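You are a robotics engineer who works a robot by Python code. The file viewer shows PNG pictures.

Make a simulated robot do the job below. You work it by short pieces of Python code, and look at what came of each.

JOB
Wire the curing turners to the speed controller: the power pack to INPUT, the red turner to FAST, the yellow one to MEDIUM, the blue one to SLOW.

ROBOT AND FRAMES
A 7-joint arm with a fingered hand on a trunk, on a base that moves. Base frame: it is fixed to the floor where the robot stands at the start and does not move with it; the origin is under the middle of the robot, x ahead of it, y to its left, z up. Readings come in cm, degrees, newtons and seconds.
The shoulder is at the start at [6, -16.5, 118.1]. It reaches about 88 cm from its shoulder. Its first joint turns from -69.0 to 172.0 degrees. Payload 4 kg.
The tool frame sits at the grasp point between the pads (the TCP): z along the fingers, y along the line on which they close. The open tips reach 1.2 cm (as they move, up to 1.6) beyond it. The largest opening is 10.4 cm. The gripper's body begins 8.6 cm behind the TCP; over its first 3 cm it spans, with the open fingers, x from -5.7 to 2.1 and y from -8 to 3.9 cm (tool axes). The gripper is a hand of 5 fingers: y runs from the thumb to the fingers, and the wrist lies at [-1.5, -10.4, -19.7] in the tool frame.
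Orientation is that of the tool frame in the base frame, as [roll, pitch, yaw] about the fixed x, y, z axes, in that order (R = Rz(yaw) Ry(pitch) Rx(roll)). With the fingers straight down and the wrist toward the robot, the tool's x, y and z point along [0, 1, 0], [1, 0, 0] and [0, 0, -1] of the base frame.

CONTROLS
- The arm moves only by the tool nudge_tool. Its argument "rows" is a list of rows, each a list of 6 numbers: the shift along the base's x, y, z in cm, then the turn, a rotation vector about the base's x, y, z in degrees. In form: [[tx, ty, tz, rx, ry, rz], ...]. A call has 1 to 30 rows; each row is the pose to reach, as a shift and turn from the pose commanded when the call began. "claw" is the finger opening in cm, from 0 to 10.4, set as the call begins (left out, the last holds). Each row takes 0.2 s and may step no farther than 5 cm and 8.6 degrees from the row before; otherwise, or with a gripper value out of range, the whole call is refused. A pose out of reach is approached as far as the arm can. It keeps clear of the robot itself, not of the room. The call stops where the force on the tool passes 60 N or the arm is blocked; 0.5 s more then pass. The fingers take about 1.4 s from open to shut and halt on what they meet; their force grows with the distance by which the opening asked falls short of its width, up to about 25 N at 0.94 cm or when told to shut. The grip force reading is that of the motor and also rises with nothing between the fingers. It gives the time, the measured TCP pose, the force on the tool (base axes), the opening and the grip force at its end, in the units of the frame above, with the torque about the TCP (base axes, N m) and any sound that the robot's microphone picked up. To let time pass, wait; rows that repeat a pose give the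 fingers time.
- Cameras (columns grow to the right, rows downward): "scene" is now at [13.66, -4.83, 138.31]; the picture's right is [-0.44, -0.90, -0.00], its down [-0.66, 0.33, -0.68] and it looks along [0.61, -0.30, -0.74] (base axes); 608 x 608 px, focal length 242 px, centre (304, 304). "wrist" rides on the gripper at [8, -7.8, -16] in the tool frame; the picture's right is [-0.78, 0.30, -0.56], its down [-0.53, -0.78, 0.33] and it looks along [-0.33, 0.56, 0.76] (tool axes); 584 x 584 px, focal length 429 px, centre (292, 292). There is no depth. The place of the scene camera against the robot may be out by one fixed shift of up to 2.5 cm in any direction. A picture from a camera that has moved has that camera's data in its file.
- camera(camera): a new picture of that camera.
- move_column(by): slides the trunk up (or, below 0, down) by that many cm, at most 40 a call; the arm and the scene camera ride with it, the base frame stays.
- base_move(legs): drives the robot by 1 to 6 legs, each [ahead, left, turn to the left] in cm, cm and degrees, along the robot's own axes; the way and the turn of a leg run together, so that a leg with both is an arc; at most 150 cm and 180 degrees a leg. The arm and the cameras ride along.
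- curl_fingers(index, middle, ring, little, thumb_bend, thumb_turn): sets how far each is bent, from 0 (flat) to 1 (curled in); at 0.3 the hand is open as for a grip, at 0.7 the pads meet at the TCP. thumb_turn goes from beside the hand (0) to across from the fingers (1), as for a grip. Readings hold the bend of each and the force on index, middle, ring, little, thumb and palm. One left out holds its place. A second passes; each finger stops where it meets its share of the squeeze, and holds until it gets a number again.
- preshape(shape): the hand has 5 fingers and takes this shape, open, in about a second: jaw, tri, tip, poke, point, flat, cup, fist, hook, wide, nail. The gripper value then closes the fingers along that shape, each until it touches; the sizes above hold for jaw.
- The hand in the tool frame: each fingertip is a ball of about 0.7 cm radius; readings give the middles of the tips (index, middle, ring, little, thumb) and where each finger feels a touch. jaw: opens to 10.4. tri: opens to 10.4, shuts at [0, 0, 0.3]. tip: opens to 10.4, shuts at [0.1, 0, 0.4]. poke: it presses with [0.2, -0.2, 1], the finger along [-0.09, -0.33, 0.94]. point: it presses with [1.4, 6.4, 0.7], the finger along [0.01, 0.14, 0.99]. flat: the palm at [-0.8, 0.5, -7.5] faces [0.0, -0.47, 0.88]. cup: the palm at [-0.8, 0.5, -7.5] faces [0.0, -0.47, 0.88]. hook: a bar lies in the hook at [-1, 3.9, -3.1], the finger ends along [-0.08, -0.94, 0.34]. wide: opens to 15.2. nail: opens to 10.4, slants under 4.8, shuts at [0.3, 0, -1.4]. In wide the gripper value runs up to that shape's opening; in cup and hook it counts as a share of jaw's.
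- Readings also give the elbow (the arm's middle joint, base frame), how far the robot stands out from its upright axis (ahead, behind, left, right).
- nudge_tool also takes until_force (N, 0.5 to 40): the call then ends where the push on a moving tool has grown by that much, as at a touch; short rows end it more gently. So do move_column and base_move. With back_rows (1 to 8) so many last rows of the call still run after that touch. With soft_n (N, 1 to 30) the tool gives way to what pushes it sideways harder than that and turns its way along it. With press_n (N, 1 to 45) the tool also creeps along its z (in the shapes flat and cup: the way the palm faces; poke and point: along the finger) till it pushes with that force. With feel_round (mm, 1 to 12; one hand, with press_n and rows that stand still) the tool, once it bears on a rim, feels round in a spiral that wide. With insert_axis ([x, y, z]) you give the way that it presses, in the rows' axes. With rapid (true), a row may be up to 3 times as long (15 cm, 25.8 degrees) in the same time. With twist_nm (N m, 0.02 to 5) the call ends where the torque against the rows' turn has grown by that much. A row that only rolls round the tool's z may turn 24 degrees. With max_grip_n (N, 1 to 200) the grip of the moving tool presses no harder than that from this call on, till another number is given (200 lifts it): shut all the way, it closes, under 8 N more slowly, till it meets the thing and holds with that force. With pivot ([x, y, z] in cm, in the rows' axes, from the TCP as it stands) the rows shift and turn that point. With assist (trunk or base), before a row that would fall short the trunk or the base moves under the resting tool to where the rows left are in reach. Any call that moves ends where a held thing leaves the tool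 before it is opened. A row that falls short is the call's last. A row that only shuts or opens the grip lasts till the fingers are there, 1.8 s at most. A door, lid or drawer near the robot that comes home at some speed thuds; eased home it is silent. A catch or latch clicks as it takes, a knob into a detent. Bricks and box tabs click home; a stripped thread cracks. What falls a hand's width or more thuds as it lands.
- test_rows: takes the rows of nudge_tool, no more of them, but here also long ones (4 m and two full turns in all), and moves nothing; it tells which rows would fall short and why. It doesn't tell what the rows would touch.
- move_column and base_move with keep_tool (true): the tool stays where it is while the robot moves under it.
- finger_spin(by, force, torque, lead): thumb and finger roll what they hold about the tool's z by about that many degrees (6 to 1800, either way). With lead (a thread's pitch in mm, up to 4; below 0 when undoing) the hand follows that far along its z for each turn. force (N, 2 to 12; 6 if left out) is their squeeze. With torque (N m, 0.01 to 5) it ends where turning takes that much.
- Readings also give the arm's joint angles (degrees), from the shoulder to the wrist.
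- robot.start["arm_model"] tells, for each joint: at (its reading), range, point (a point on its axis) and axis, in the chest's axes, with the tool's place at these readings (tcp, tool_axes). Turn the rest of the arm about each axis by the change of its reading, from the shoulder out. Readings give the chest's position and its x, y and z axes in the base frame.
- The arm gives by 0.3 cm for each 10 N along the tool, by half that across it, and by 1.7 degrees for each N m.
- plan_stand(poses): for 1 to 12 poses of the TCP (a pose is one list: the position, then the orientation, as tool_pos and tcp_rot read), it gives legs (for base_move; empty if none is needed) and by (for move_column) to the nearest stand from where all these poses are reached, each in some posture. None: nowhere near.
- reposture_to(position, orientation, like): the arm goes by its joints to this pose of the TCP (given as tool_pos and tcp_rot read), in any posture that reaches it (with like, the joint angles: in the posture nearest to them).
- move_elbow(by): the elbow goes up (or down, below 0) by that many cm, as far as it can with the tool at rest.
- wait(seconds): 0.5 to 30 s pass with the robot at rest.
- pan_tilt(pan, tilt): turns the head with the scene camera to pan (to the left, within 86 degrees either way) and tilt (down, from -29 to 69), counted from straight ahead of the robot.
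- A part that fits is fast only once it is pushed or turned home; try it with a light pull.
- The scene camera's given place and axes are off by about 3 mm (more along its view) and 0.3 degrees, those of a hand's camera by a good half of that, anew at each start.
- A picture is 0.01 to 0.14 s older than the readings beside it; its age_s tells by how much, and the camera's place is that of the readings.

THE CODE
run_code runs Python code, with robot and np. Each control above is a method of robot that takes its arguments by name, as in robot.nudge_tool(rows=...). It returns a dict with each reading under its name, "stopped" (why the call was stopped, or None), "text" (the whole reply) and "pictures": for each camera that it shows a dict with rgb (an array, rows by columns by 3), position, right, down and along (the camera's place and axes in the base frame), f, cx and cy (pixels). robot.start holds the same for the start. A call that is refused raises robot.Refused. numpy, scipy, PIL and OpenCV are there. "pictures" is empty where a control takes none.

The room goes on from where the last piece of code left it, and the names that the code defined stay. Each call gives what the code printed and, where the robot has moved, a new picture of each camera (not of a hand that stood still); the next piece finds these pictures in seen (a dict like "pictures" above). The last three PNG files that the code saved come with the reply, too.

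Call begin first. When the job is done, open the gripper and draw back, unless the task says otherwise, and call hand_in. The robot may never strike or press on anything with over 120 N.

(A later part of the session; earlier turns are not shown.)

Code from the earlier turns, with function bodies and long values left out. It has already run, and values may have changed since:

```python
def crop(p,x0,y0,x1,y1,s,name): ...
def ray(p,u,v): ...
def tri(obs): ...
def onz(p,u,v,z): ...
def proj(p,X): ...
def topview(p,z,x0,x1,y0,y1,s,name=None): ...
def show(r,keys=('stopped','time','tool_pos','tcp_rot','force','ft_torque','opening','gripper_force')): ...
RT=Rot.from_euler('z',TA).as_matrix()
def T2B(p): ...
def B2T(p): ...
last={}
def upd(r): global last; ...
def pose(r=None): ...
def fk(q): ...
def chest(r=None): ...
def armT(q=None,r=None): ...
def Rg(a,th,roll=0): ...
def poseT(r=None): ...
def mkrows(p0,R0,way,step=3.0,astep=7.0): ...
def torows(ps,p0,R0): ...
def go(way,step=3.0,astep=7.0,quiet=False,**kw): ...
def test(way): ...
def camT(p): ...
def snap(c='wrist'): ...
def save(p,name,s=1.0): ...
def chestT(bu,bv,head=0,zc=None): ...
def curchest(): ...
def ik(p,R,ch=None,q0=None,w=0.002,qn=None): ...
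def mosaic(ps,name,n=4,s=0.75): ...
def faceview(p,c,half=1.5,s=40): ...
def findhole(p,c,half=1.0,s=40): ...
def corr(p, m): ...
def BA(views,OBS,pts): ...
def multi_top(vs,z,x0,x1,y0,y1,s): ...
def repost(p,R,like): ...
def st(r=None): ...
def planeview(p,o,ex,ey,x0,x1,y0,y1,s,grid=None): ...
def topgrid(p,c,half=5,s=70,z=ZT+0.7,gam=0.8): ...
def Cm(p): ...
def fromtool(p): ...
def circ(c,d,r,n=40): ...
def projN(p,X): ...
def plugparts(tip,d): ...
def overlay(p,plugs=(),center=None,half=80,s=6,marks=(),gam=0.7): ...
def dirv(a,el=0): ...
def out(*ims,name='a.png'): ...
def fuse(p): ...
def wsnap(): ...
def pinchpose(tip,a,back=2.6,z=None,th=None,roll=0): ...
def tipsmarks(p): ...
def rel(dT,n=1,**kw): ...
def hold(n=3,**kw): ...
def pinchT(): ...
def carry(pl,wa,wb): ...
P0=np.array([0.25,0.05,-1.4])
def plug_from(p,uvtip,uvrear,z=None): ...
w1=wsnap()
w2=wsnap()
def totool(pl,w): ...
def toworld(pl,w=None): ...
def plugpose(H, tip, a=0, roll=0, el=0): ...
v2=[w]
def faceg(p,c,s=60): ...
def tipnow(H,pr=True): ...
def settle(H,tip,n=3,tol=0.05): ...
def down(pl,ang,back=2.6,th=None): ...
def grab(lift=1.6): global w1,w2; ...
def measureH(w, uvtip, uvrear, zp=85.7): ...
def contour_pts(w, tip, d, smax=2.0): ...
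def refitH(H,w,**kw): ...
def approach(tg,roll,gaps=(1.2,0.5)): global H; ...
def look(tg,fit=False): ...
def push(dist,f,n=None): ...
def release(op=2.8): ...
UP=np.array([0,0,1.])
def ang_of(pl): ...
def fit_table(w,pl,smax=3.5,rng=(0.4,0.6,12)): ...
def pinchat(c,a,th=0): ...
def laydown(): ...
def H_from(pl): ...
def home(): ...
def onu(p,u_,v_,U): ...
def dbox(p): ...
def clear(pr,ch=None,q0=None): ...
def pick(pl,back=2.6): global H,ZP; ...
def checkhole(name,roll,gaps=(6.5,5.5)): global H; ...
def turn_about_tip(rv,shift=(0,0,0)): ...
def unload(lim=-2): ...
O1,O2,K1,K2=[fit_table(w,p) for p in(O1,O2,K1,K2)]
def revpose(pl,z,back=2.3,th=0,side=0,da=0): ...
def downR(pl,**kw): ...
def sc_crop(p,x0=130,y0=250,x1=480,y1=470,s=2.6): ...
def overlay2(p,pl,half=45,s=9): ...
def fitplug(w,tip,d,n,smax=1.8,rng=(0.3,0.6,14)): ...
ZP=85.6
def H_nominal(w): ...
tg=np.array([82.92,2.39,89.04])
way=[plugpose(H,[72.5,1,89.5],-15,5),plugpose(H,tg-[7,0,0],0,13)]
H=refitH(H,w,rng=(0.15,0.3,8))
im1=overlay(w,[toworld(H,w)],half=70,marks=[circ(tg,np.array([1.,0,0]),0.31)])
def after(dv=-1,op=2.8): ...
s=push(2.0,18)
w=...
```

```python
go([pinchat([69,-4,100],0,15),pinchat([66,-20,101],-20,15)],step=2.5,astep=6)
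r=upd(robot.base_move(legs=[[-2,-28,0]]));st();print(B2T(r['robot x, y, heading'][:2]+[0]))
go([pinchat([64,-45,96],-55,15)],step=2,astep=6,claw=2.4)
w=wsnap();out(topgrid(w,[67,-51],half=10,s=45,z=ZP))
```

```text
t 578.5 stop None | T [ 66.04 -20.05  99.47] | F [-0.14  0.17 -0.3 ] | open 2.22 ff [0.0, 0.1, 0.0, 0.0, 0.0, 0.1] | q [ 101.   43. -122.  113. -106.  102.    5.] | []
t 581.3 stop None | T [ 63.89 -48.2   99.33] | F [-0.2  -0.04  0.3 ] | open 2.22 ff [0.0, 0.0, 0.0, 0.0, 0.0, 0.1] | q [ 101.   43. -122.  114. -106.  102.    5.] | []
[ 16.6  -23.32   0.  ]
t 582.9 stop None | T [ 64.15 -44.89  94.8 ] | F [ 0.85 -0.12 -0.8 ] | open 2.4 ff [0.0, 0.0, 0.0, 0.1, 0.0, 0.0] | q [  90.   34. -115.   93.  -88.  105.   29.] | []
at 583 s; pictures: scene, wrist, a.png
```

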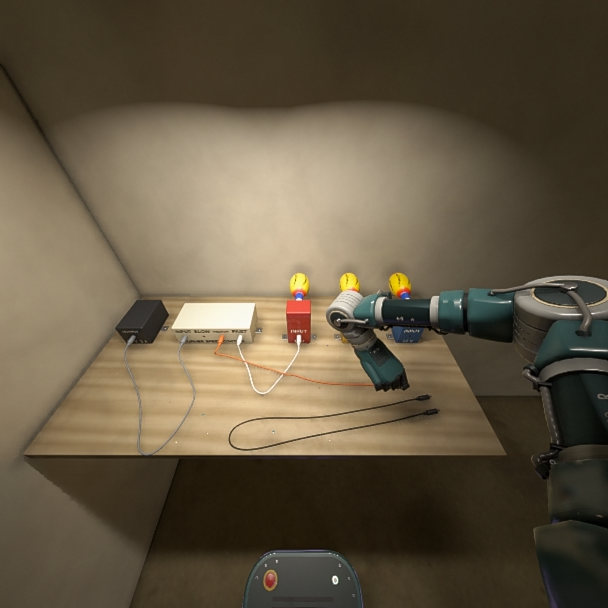

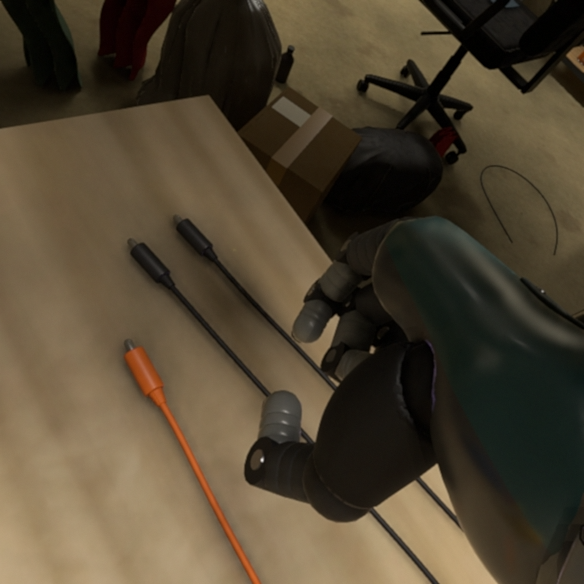

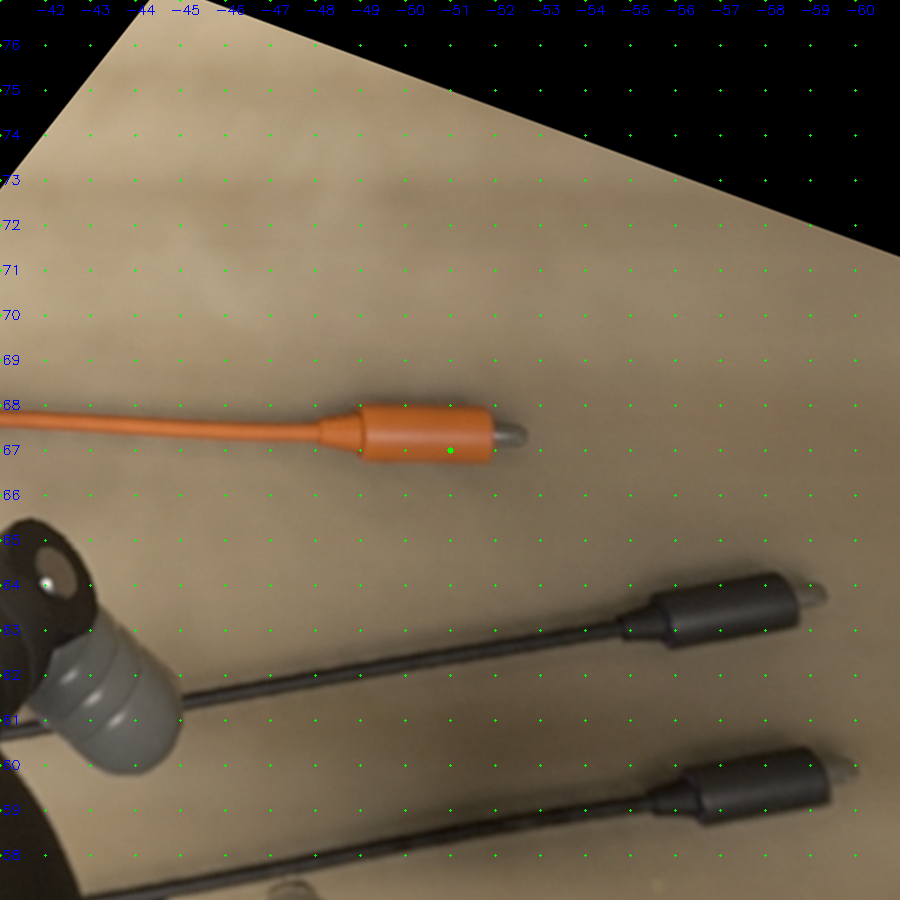

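```python
O2=fit_table(w,([67.35,-52.7,ZP],dirv(-90.5)),rng=(0.1,0.15,3))
def pp(pl,z,da=0,back=2.65,side=0,th=15):
    a=ang_of(pl);c=np.array(pl[0])-back*dirv(a);c[2]=z;R=Rg(a+da,th);return c-R@P0-side*R[:,1],R
def down2(pl,**kw):
    go(pp(pl,86.9,**kw),step=0.5,until_force=3,quiet=True)
    if last['stopped']: st();return False
    rel([0,0,-1.5],15,until_force=3);st();print('pinch',pinchT())
    return pinchT()[2]<86.0
def pick2(pl,**kw):
    global H
    ok=down2(pl,**kw)
    if ok:
        grab();H=H_nominal(w1);im1=overlay2(w1,toworld(H,w1));H=refitH(H,w2);out(im1,overlay2(w2,toworld(H,w2)),name='b.png')
        ok=last['finger forces'][0]>5 and last['finger forces'][4]>5
    return ok
clear(pp(O2,85.8,da=10))
go([pp(O2,94,da=10),pp(O2,88.7,da=10)],step=1.5,astep=5)
w=wsnap();O2=fit_table(w,O2,smax=2.0,rng=(0.2,0.2,3));out(overlay(w,[O2],half=60),name='c.png')
tg=np.array([82.88,-40.62,89.05])
if pick2(O2,da=10):
    way=[plugpose(H,[67.8,-52.5,89],-78,0),plugpose(H,[71.5,-47,89.5],-40,12),plugpose(H,tg-[7,0,0],0,25)]
    print(test(way+[plugpose(H,tg+[1,0,0],0,25)]).split('\n')[0])
    go(way,step=1.2,astep=4)
    w=checkhole('yel',25)
```

```text
plug [ 67.33 -52.73  85.6 ] -90.7
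q [  77.   30. -113.   61.  -83.   97.   28.] err 0.0 margin 18 wrist 1.4 fore 7.4 cam 5.2 palm 3.2
t 586.1 stop None | T [ 67.33 -50.3   87.19] | F [ 0.19  0.55 -0.2 ] | open 2.4 ff [0.1, 0.0, 0.0, 0.0, 0.0, 0.1] | q [  80.   32. -113.   66.  -82.  100.   30.] | []
plug [ 67.34 -52.76  85.6 ] -90.3
t 590.8 stop stopped in row 15: the force on the tool changed by as much as was asked; the commanded pose now lies on the row's line, as far along as the tool got | T [ 67.61 -50.23  84.34] | F [-0.11 -0.43  0.3 ] | open 2.44 ff [0.0, 0.0, 0.0, 0.1, 0.3, 0.0] | q [  76.   29. -113.   60.  -83.   98.   27.] | ["stopped in row 15: the force on the tool changed by as much as was asked; the commanded pose now lies on the row's line, as far along as the tool got"]
pinch [ 67.55 -50.13  85.76]
t 593.4 stop None | T [ 67.47 -50.2   84.34] | F [0.23 0.03 2.54] | open 0.86 ff [5.5, 0.0, 0.1, 0.0, 5.4, 0.1] | q [  76.   29. -113.   60.  -83.   98.   27.] | ['touch: [[0.31, 0.62, -1.24], -, -, -, [0.25, -0.8, -1.29]]']
t 594.8 stop None | T [ 67.51 -50.34  85.72] | F [-0.07  0.59 -0.1 ] | open 0.8 ff [3.1, 0.0, 0.0, 0.0, 3.1, 0.0] | q [  78.   30. -113.   63.  -83.   99.   28.] | ['touch: [[0.4, 0.5, -1.23], -, -, -, [0.24, -0.72, -1.38]]']
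t 598.1 stop None | T [ 67.51 -50.33  85.71] | F [0.2  0.11 0.12] | open 0.56 ff [9.5, 0.0, 0.1, 0.0, 9.7, 0.0] | q [  78.   30. -113.   63.  -83.   99.   28.] | ['touch: [[0.44, 0.49, -1.31], -, -, -, [0.25, -0.68, -1.41]]']
H [ 2.74  0.03 -0.72] [0.97 0.05 0.25]
H [ 2.77 -0.18 -0.71] [0.97 0.02 0.25]
every row is in reach
t 603.5 stop None | T [ 73.44 -40.22  87.58] | F [ 0.66 -0.68 -0.4 ] | open 0.56 ff [9.7, 0.0, 0.0, 0.0, 9.5, 0.0] | q [  87.   40. -119.   96. -115.   66.  -17.] | ['touch: [[0.42, 0.47, -1.29], -, -, -, [0.28, -0.83, -1.45]]']
H [ 2.95 -0.12 -0.66] [0.97 0.02 0.25]
yel (array([ 82.88, -40.66,  88.59]), array([ 95.06, 271.18]), 0.9741854071617126)
H [ 2.97 -0.06 -0.66] [0.97 0.04 0.25]
yel (array([ 82.88, -40.58,  88.59]), array([116.32, 285.3 ]), 0.9581757187843323)
at 606 s; pictures: scene, wrist, c.png, b.png, a.png
```

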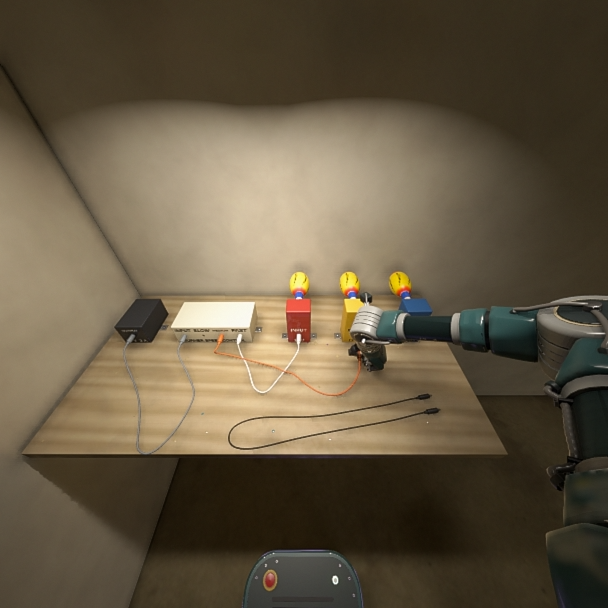

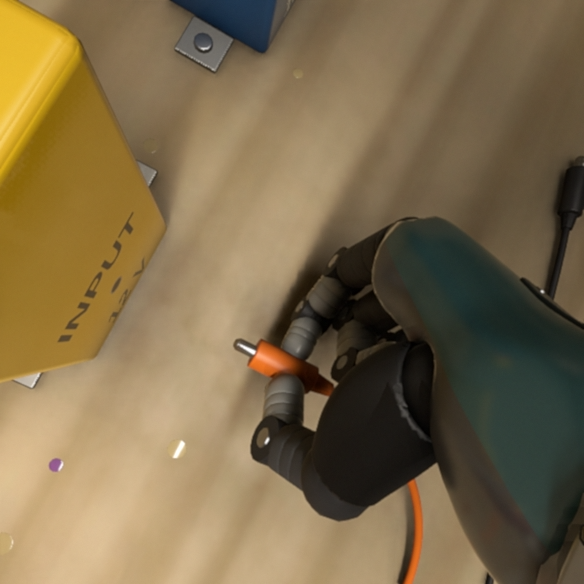

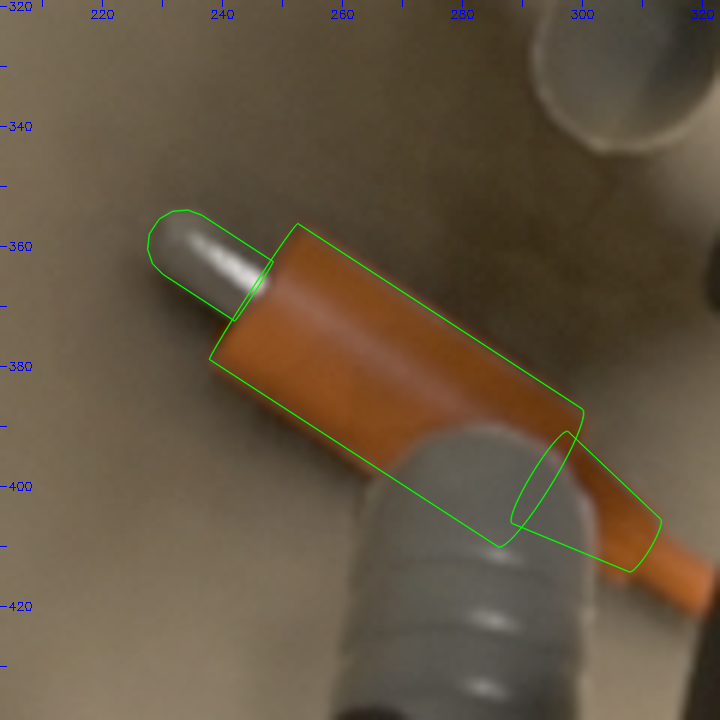

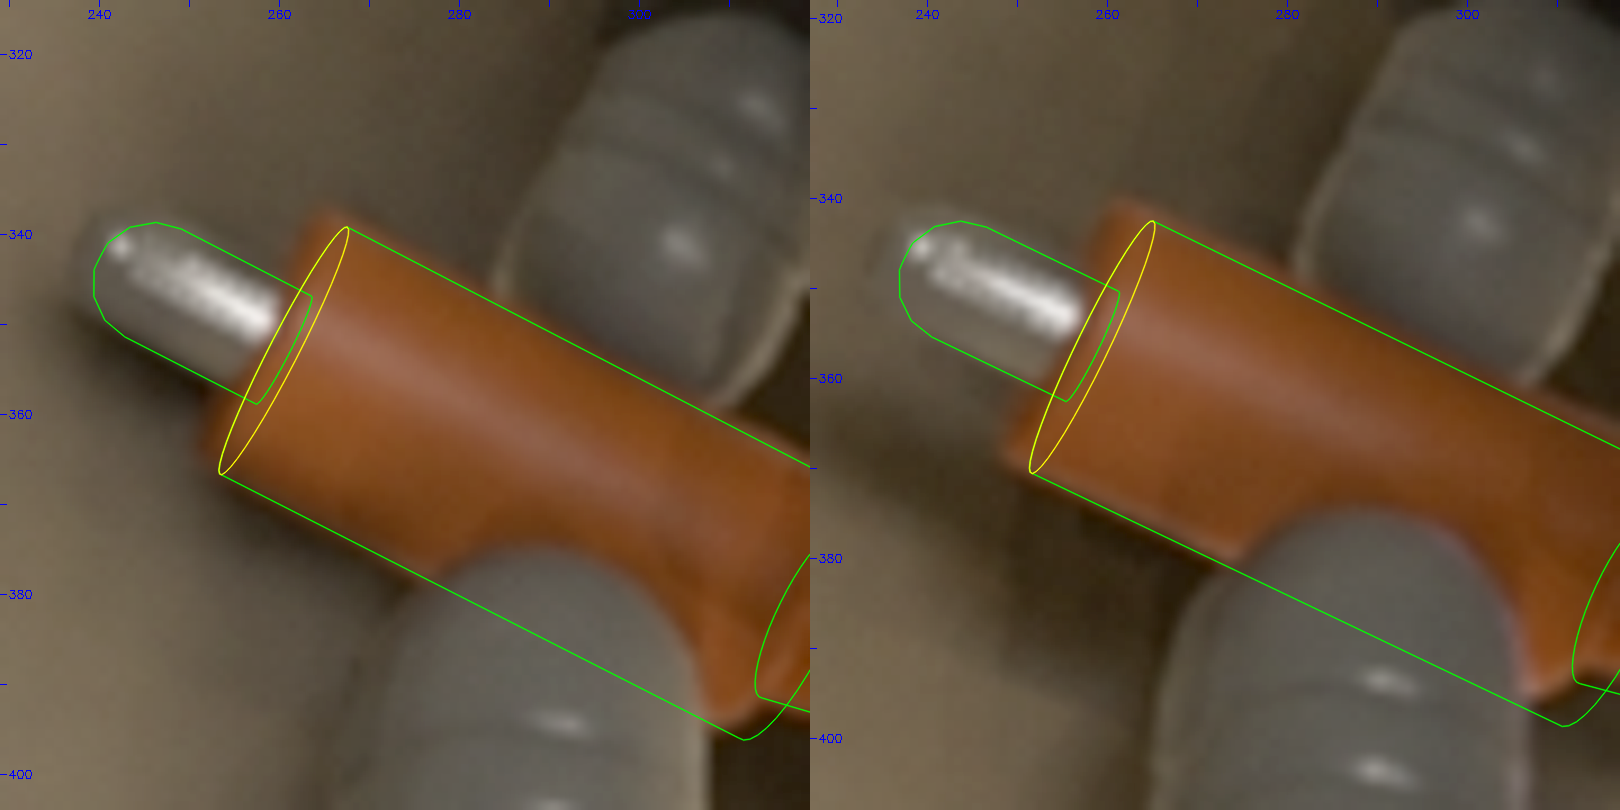

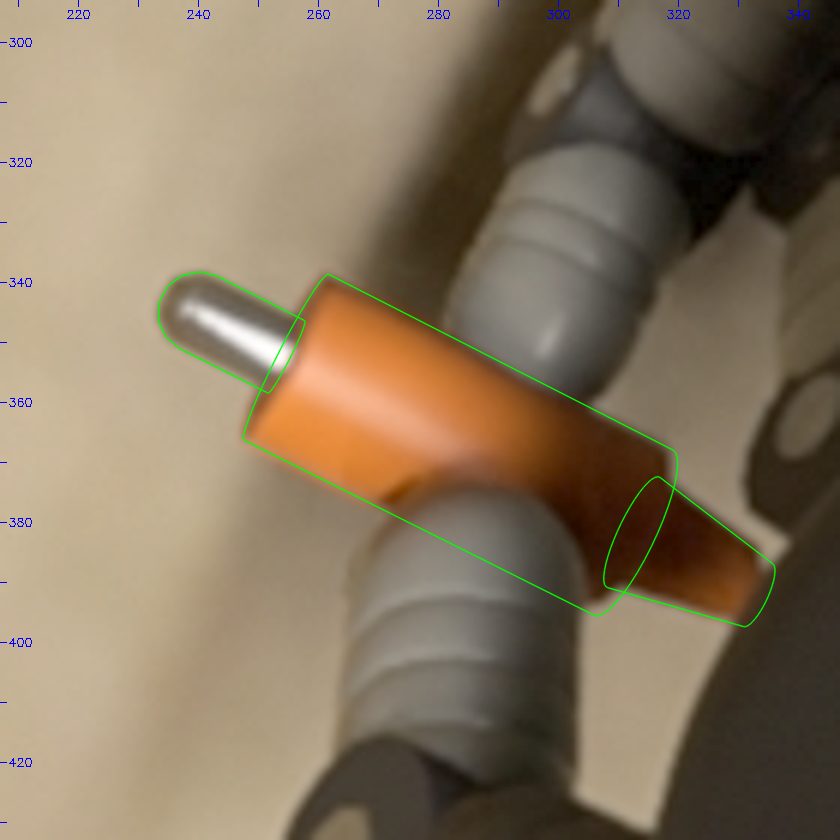

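```python
def approach(tg,roll,gaps=(1.2,0.5),az=0):
    global H
    for gap in gaps:
        go(plugpose(H,tg-[gap,0,0],az,roll),step=1,astep=3,quiet=True,until_force=4);hold(2)
        if last['stopped']: st()
        for i in range(3):
            w=wsnap();H=refitH(H,w,rng=(0.15,0.35,9));t,d=toworld(H,w);e=tg-[gap,0,0]-t
            print(' gap',gap,'err',e,'az',round(np.degrees(np.arctan2(d[1],d[0])),1))
            if np.abs(e[1:]).max()<0.07 or i==2 or gap!=gaps[-1]: break
            rel(e*[0.5,0.8,0.8],1);hold(2)
    return w
def handaz():
    R=poseT()[1];f=R@np.array([0.966,0,0.259]);return round(np.degrees(np.arctan2(f[1],f[0])),1)
tg=np.array([82.85,-40.62,89.05])
w=approach(tg,25,gaps=(2.2,1.1),az=-3);im1=overlay(w,[toworld(H,w)],half=70,marks=[circ(tg,np.array([1.,0,0]),0.31)])
push(1.8,4);print(last['ft_torque'],handaz())
out(im1,look(tg))
```

```text
H [ 2.97 -0.05 -0.66] [0.97 0.06 0.25]
 gap 2.2 err [ 0.09 -0.06  0.06] az -4.3
H [ 2.97 -0.05 -0.66] [0.97 0.06 0.25]
 gap 1.1 err [-0.16  0.03 -0.3 ] az -3.4
H [ 2.97 -0.05 -0.66] [0.97 0.06 0.25]
 gap 1.1 err [-0.15 -0.09 -0.06] az -3.4
H [ 2.97 -0.05 -0.66] [0.97 0.06 0.25]
 gap 1.1 err [-0.05 -0.01  0.07] az -3.4
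t 615.7 stop stopped in row 17: the force on the tool changed by as much as was asked; the commanded pose now lies on the row's line, as far along as the tool got | T [ 80.37 -40.01  87.61] | F [-2.49  1.1  -0.6 ] | open 0.52 ff [22.3, 0.1, 0.2, 0.0, 22.2, 0.0] | q [  85.   33. -115.   79. -109.   63.  -27.] | ['touch: [[0.43, 0.41, -1.31], -, -, -, [0.34, -0.69, -1.38]]', "stopped in row 17: the force on the tool changed by as much as was asked; the commanded pose now lies on the row's line, as far along as the tool got"]
 F [-2.1  0.7  0.1]
[-0.01, -0.03, 0.02] -0.1
tip [ 83.11 -40.52  89.09] az -3.4 el -0.1
at 616 s; pictures: scene, wrist, a.png
```

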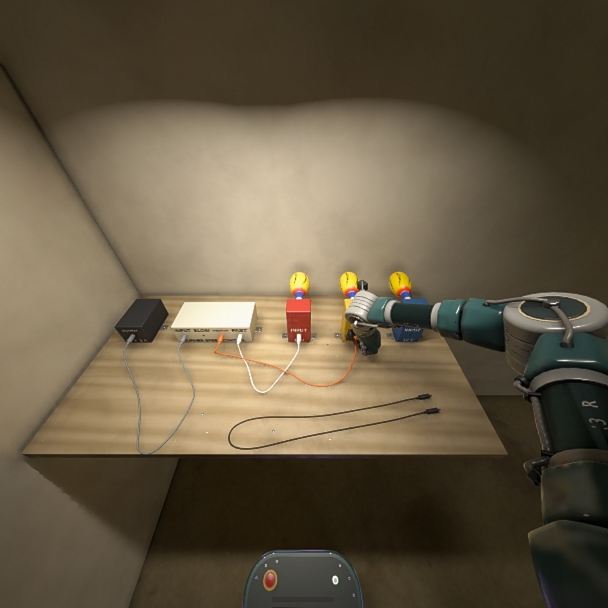

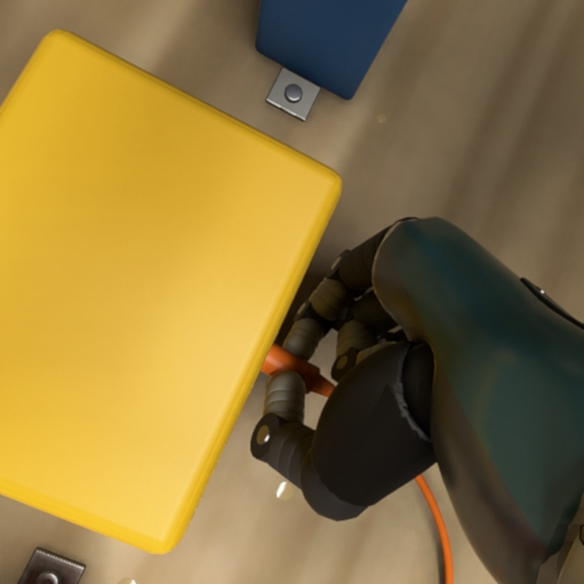

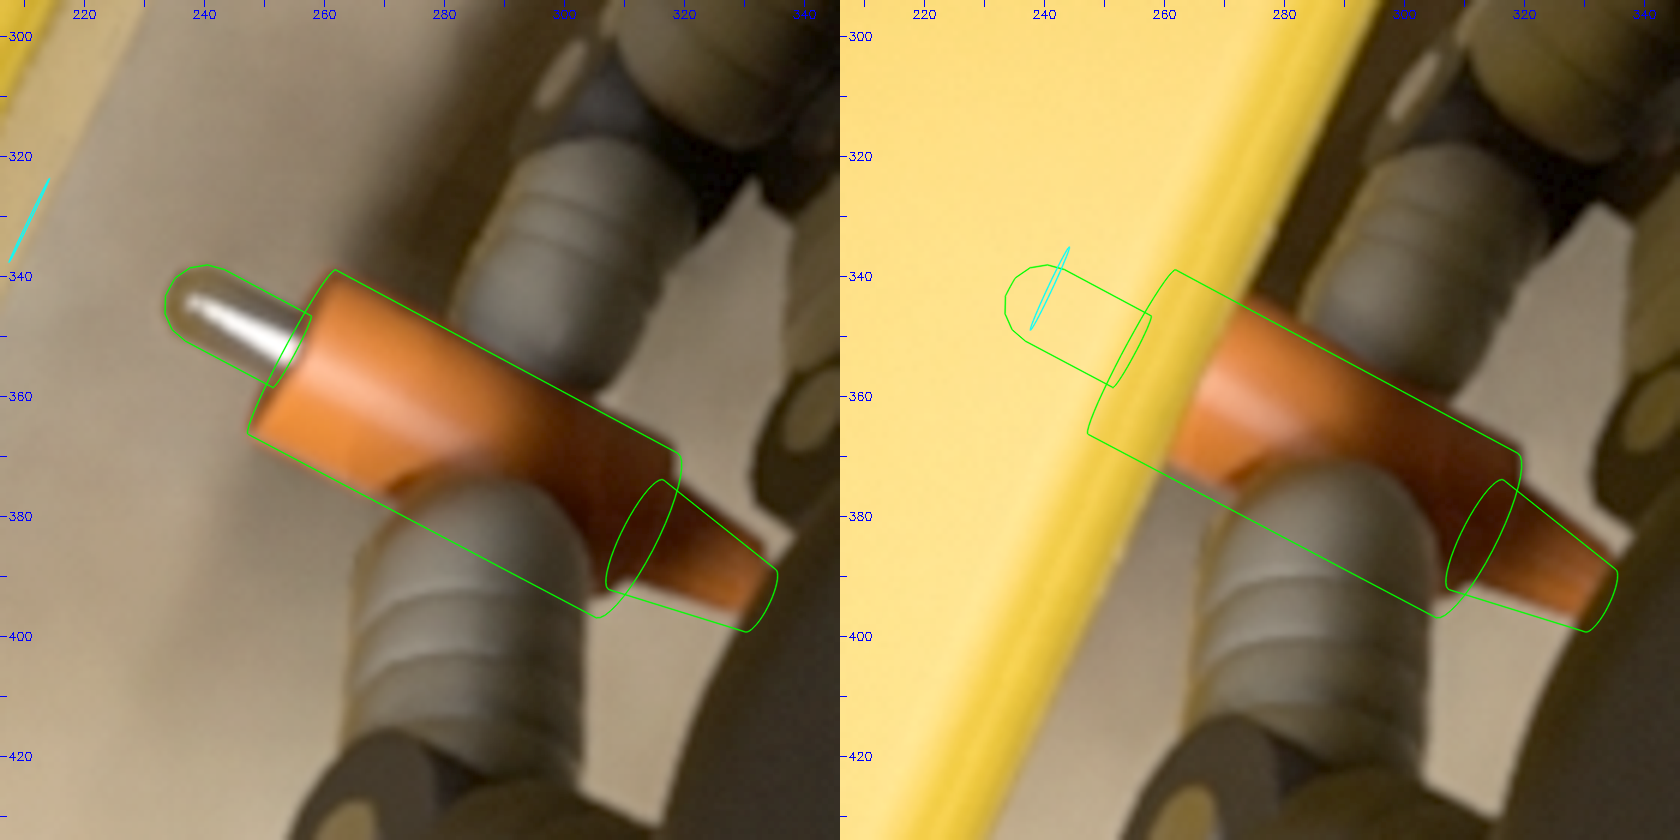

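```python
rel([0,-0.1,0],1)
s=push(1.2,7);print(last['ft_torque'],handaz())
out(look(tg))
```

```text
t 618.7 stop stopped in row 8: the force on the tool changed by as much as was asked; the commanded pose now lies on the row's line, as far along as the tool got | T [ 80.61 -40.18  87.41] | F [-3.05 -0.56  0.3 ] | open 0.52 ff [23.0, 0.0, 0.0, 0.1, 23.1, 0.1] | q [  85.   33. -115.   78. -109.   63.  -27.] | ['touch: [[0.34, 0.45, -1.27], -, -, -, [0.26, -0.74, -1.4]]', "stopped in row 8: the force on the tool changed by as much as was asked; the commanded pose now lies on the row's line, as far along as the tool got"]
 F [-3.18  0.21  0.2 ]
[-0.01, -0.05, 0.02] 0.2
tip [ 83.44 -40.67  88.89] az -3.3 el -0.1
at 619 s; pictures: scene, wrist, a.png
```

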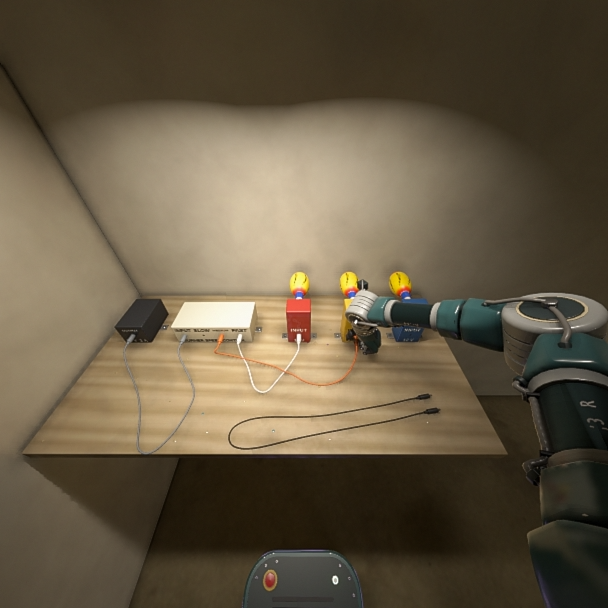

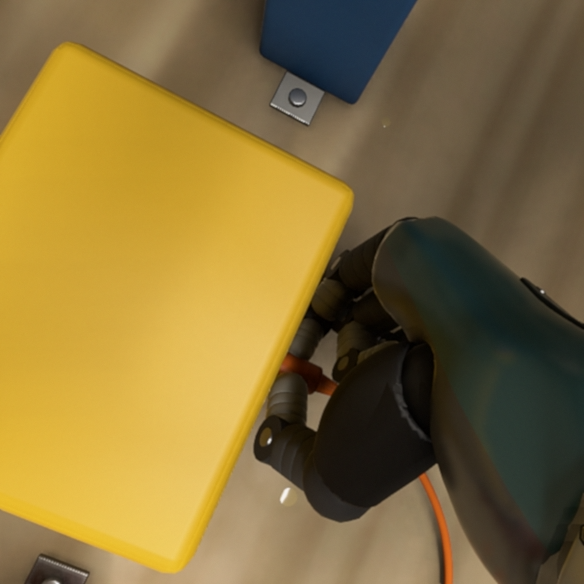

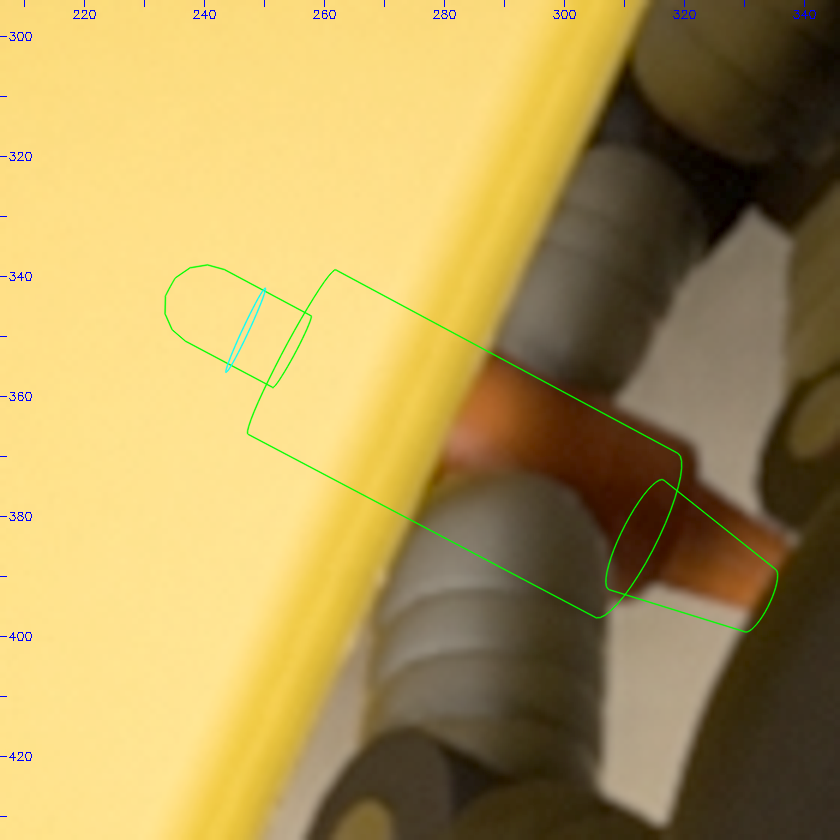

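```python
def turn_about_pinch(rv,shift=(0,0,0)):
    tp,tR=poseT();pv=RT@(tR@P0)
    upd(robot.nudge_tool(rows=[list(map(float,np.r_[RT@np.array(shift)*k/3,RT@np.array(rv)*k/3])) for k in(1,2,3)],pivot=list(map(float,pv)),until_force=6));upd(robot.wait(seconds=0.5));st()
turn_about_pinch([0,0,-3],[0,0,0.13])
s=push(1.8,16);tipnow(H);print(last['ft_torque'],handaz())
if s: w=after(-1)
else: out(look(tg))
```

```text
t 620.6 stop None | T [ 80.7  -40.15  87.66] | F [-4.1   1.84 -1.19] | open 0.49 ff [22.5, 0.0, 0.1, 0.0, 24.8, 0.1] | q [  85.   33. -115.   78. -109.   64.  -25.] | ['touch: [[0.3, 0.52, -1.3], -, -, -, [0.42, -0.77, -1.27]]']
t 624.2 stop stopped in row 16: the force on the tool changed by as much as was asked; the commanded pose now lies on the row's line, as far along as the tool got | T [ 81.33 -40.22  87.7 ] | F [-5.83 -0.95  1.8 ] | open 0.5 ff [23.8, 0.0, 0.0, 0.1, 24.1, 0.1] | q [  84.   32. -114.   75. -108.   64.  -26.] | ['touch: [[0.28, 0.55, -1.28], -, -, -, [0.2, -0.64, -1.29]]', 'heard: snap', "stopped in row 16: the force on the tool changed by as much as was asked; the commanded pose now lies on the row's line, as far along as the tool got"]
 F [-6.34  0.27  1.08]
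tip [ 84.07 -40.8   89.12] az -6.4 el -0.2
[0.0, -0.09, -0.04] -3.0
t 629.8 stop None | T [ 81.24 -40.27  87.75] | F [ 2.2  -1.02 -0.24] | open 0.49 ff [21.2, 0.1, 0.0, 0.0, 19.5, 0.0] | q [  85.   32. -114.   76. -108.   64.  -26.] | ['touch: [[0.29, 0.48, -1.2], -, -, -, [0.31, -0.67, -1.35]]']
tip [ 83.94 -40.84  89.12] az -6.4 el -0.2
t 632.5 stop None | T [ 81.26 -40.3   87.74] | F [-0.12 -0.41 -0.06] | open 2.75 ff [0.0, 0.0, 0.0, 0.0, 0.0, 0.1] | q [  85.   32. -114.   76. -108.   64.  -26.] | []
t 634.5 stop None | T [ 79.87 -41.58  90.79] | F [-0.41  0.01 -0.3 ] | open 2.75 ff [0.0, 0.0, 0.0, 0.0, 0.1, 0.0] | q [  88.   37. -114.   83. -108.   67.  -25.] | []
t 635.8 stop None | T [ 72.96 -42.65  93.65] | F [-0.16  0.27 -0.2 ] | open 2.75 ff [0.0, 0.1, 0.1, 0.0, 0.0, 0.1] | q [  92.   47. -115.  102. -112.   72.  -18.] | []
at 636 s; pictures: scene, wrist, a.png
```

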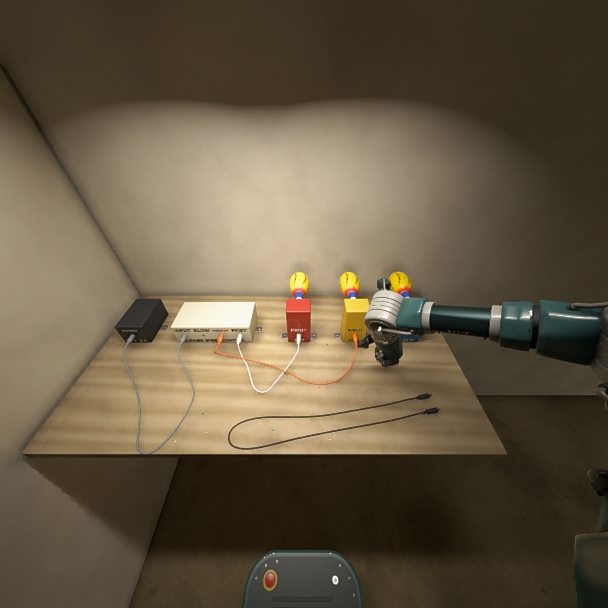

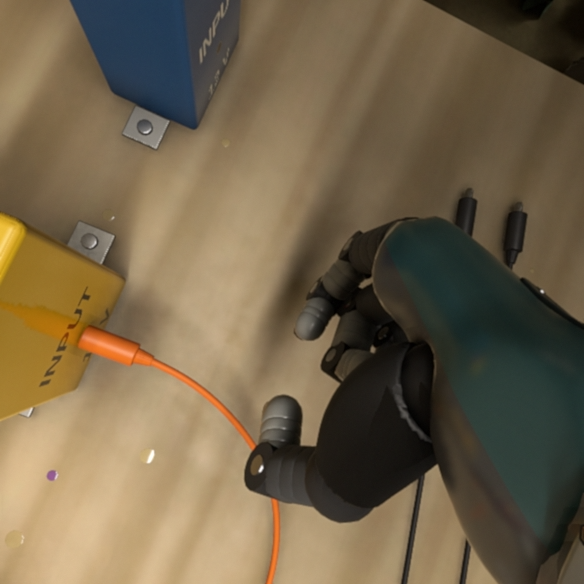

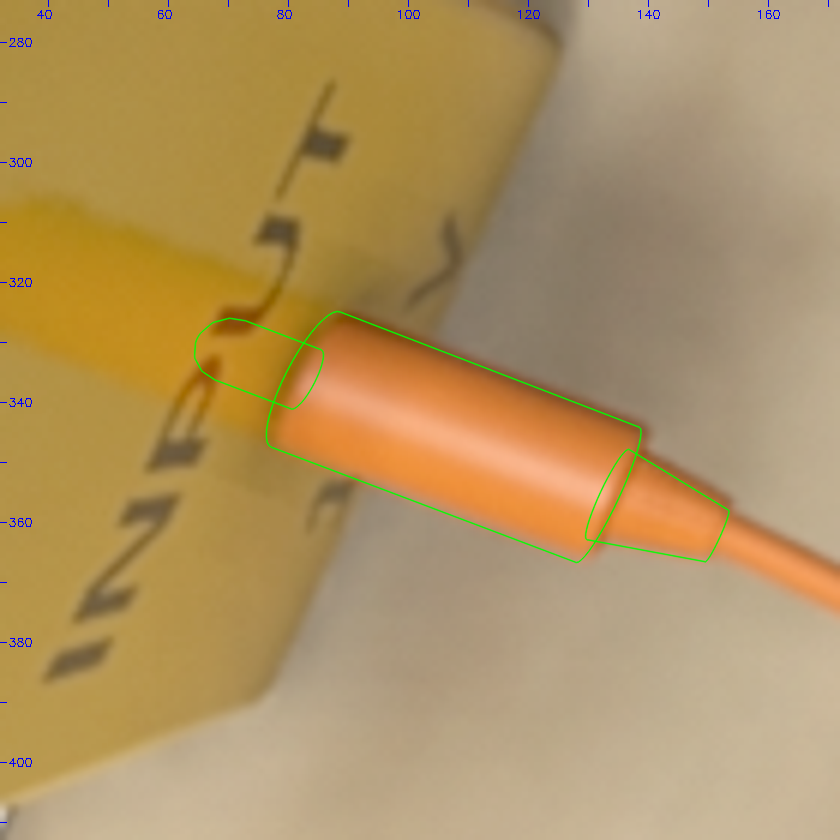

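```python
clear(pp(K1,85.8,side=0.42))
way=[pinchat([68,-48,97],-30,15),pp(K1,94,side=0.42),pp(K1,88.7,side=0.42)]
print(test(way).split('\n')[0])
go(way,step=1.8,astep=6,claw=2.4)
w=wsnap();K1n=fit_table(w,K1,smax=2.5,rng=(0.25,0.3,4));out(overlay(w,[K1n],half=60,gam=0.5),overlay(w,[K1,K2],half=60,gam=0.5))
```

```text
q [  77.   41. -113.   70.  -88.   96.   26.] err 0.0 margin 19 wrist 5.4 fore 11.2 cam 7.9 palm 7.2
every row is in reach
t 639.9 stop None | T [ 64.03 -56.74  87.4 ] | F [ 0.8   0.07 -0.1 ] | open 2.37 ff [0.0, 0.0, 0.1, 0.1, 0.2, 0.1] | q [  83.   42. -117.   74.  -84.   98.   28.] | []
plug [ 64.07 -59.33  85.6 ] -84.9
at 640 s; pictures: scene, wrist, a.png
```

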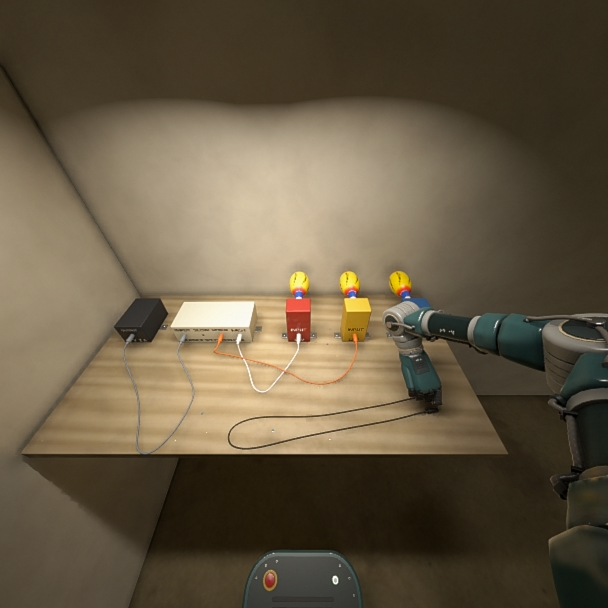

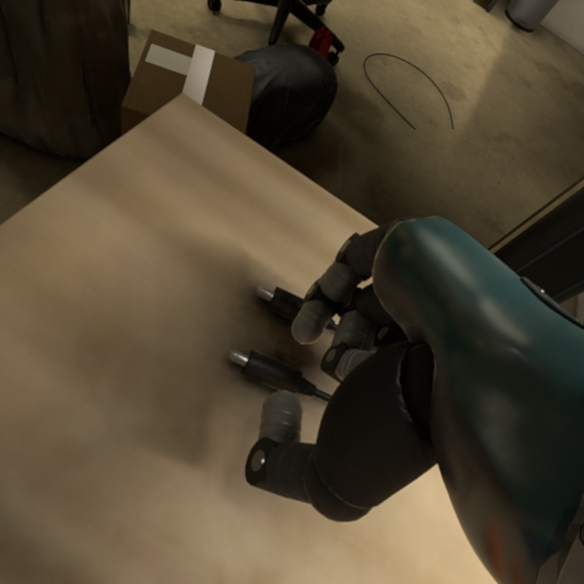

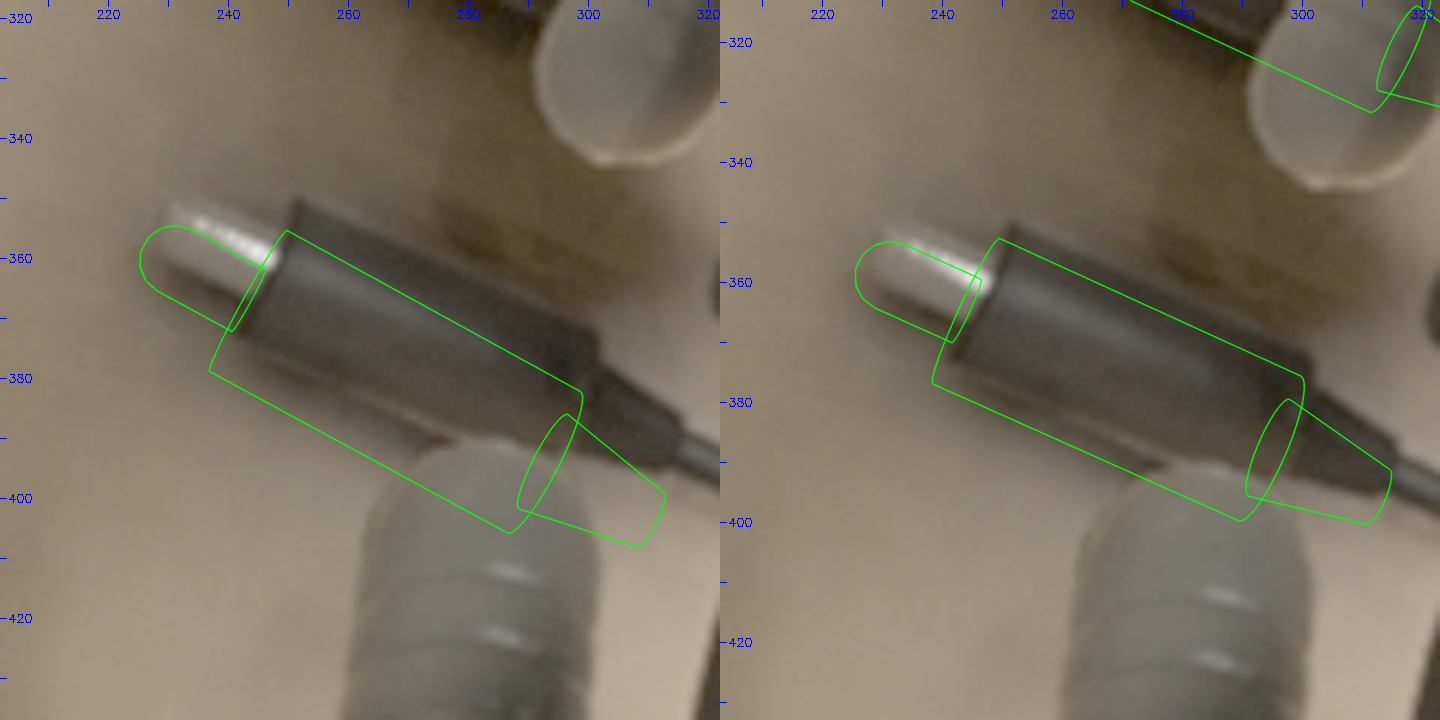

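```python
K1,_=plug_from(w,(228,354),(315.5,391.5),z=85.7)
ok=down2(K1,side=0.42)
if ok:
    grab()
    H=measureH(w2,(234,348),(338,386))
    out(overlay(w1,[toworld(H,w1)],half=70,gam=0.5),overlay(w2,[toworld(H,w2)],half=70,gam=0.5))
```

```text
plug [ 63.9  -59.34  85.7 ] len 4.69 ang -79.1
t 644.5 stop stopped in row 14: the force on the tool changed by as much as was asked; the commanded pose now lies on the row's line, as far along as the tool got | T [ 63.86 -56.76  84.39] | F [ 0.66  0.25 -0.4 ] | open 2.45 ff [0.1, 0.1, 0.1, 0.0, 0.5, 0.0] | q [  79.   40. -117.   71.  -86.   95.   26.] | ['touch: [-, -, -, -, [-0.19, -2.26, -0.67]]', "stopped in row 14: the force on the tool changed by as much as was asked; the commanded pose now lies on the row's line, as far along as the tool got"]
pinch [ 63.79 -56.65  85.81]
t 647.2 stop None | T [ 63.81 -56.84  84.32] | F [0.54 0.29 3.18] | open 0.8 ff [6.1, 0.0, 0.0, 0.0, 6.0, 0.0] | q [  79.   40. -117.   71.  -86.   95.   26.] | ['touch: [[0.21, 0.67, -1.28], -, -, -, [0.34, -0.8, -1.38]]']
t 648.6 stop None | T [ 63.93 -56.84  85.71] | F [-0.08  0.42  0.02] | open 0.77 ff [3.1, 0.1, 0.0, 0.1, 3.1, 0.1] | q [  81.   41. -117.   73.  -85.   96.   27.] | ['touch: [[0.39, 0.46, -1.3], -, -, -, [0.3, -0.72, -1.34]]']
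t 651.9 stop None | T [ 63.94 -56.84  85.71] | F [ 0.19  0.04 -0.27] | open 0.62 ff [9.6, 0.1, 0.0, 0.1, 9.6, 0.1] | q [  81.   41. -117.   73.  -85.   96.   27.] | ['touch: [[0.38, 0.52, -1.27], -, -, -, [0.19, -0.79, -1.39]]']
H [ 2.88 -0.31 -0.7 ] [ 0.96 -0.08  0.25] len 4.71
at 652 s; pictures: scene, wrist, a.png
```

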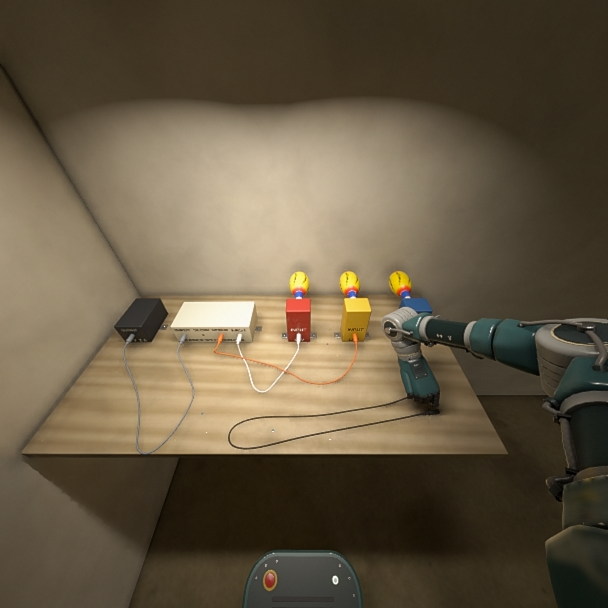

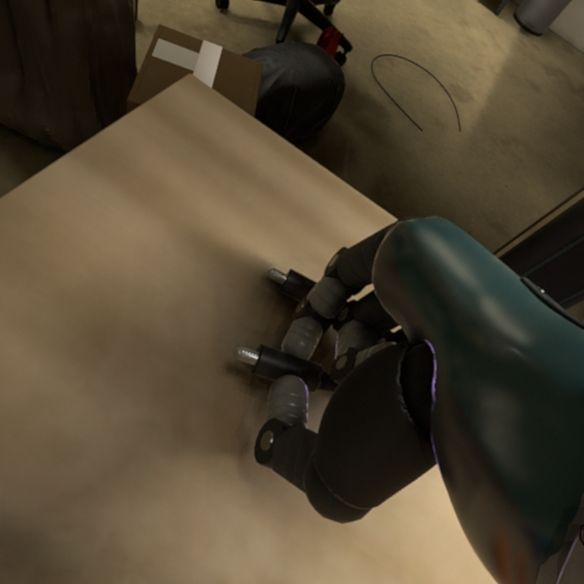

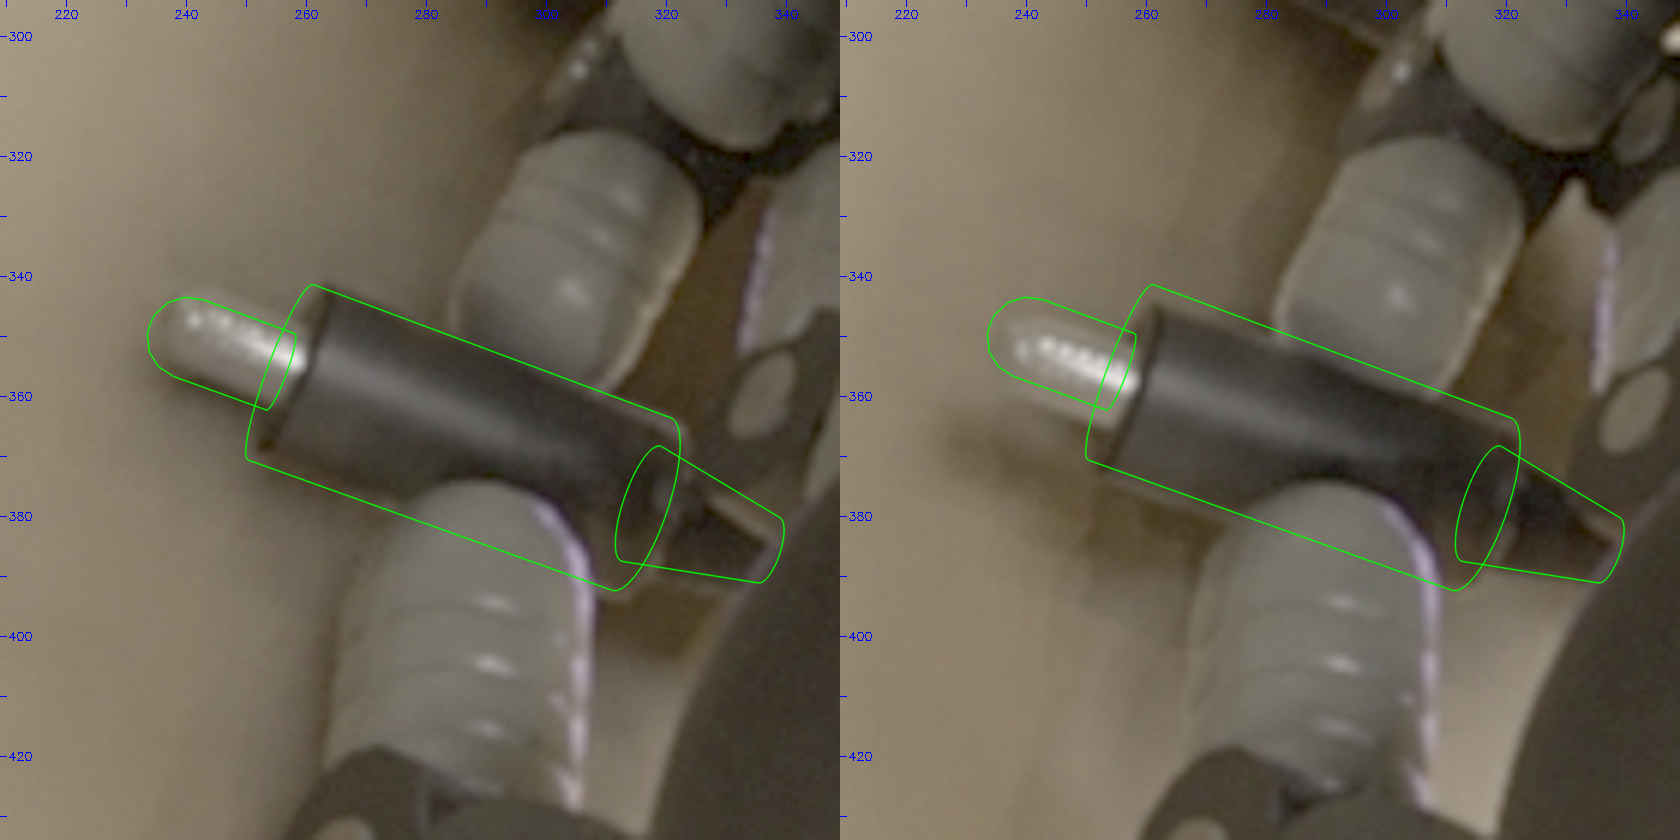

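```python
way=[plugpose(H,[65,-58,92],-70,5),plugpose(H,[69,-50,103],-25,22)]
print(test(way).split('\n')[0])
go(way,step=1.2,astep=4)
r=upd(robot.move_column(by=6));st()
s1=snap('scene')
r=upd(robot.base_move(legs=[[0,30,0]],until_force=4));st();print(B2T(r['robot x, y, heading'][:2]+[0]))
s2=snap('scene')
out(sc_crop(s1,150,260,500,480),sc_crop(s2,200,260,550,480))
```

```text
every row is in reach
t 655.7 stop None | T [ 66.69 -48.39 101.87] | F [ 0.45  0.3  -0.1 ] | open 0.62 ff [11.0, 0.0, 0.0, 0.0, 10.7, 0.1] | q [ 102.   56. -111.  113. -101.   92.    3.] | ['touch: [[0.37, 0.52, -1.34], -, -, -, [0.19, -0.81, -1.4]]']
t 657.0 stop None | T [ 66.76 -48.5  107.73] | F [-0.01  0.51  0.1 ] | open 0.62 ff [11.1, 0.0, 0.0, 0.1, 10.7, 0.0] | q [ 102.   56. -112.  113. -100.   92.    3.] | ['touch: [[0.37, 0.48, -1.31], -, -, -, [0.3, -0.81, -1.41]]']
t 663.3 stop None | T [ 66.87 -18.78 107.91] | F [ 0.06 -0.29 -0.4 ] | open 0.61 ff [10.6, 0.1, 0.0, 0.0, 10.3, 0.0] | q [ 102.   56. -112.  113. -100.   92.    3.] | ['touch: [[0.41, 0.44, -1.35], -, -, -, [0.3, -0.72, -1.37]]']
[16.97  6.07  0.  ]
at 663 s; pictures: scene, wrist, a.png
```

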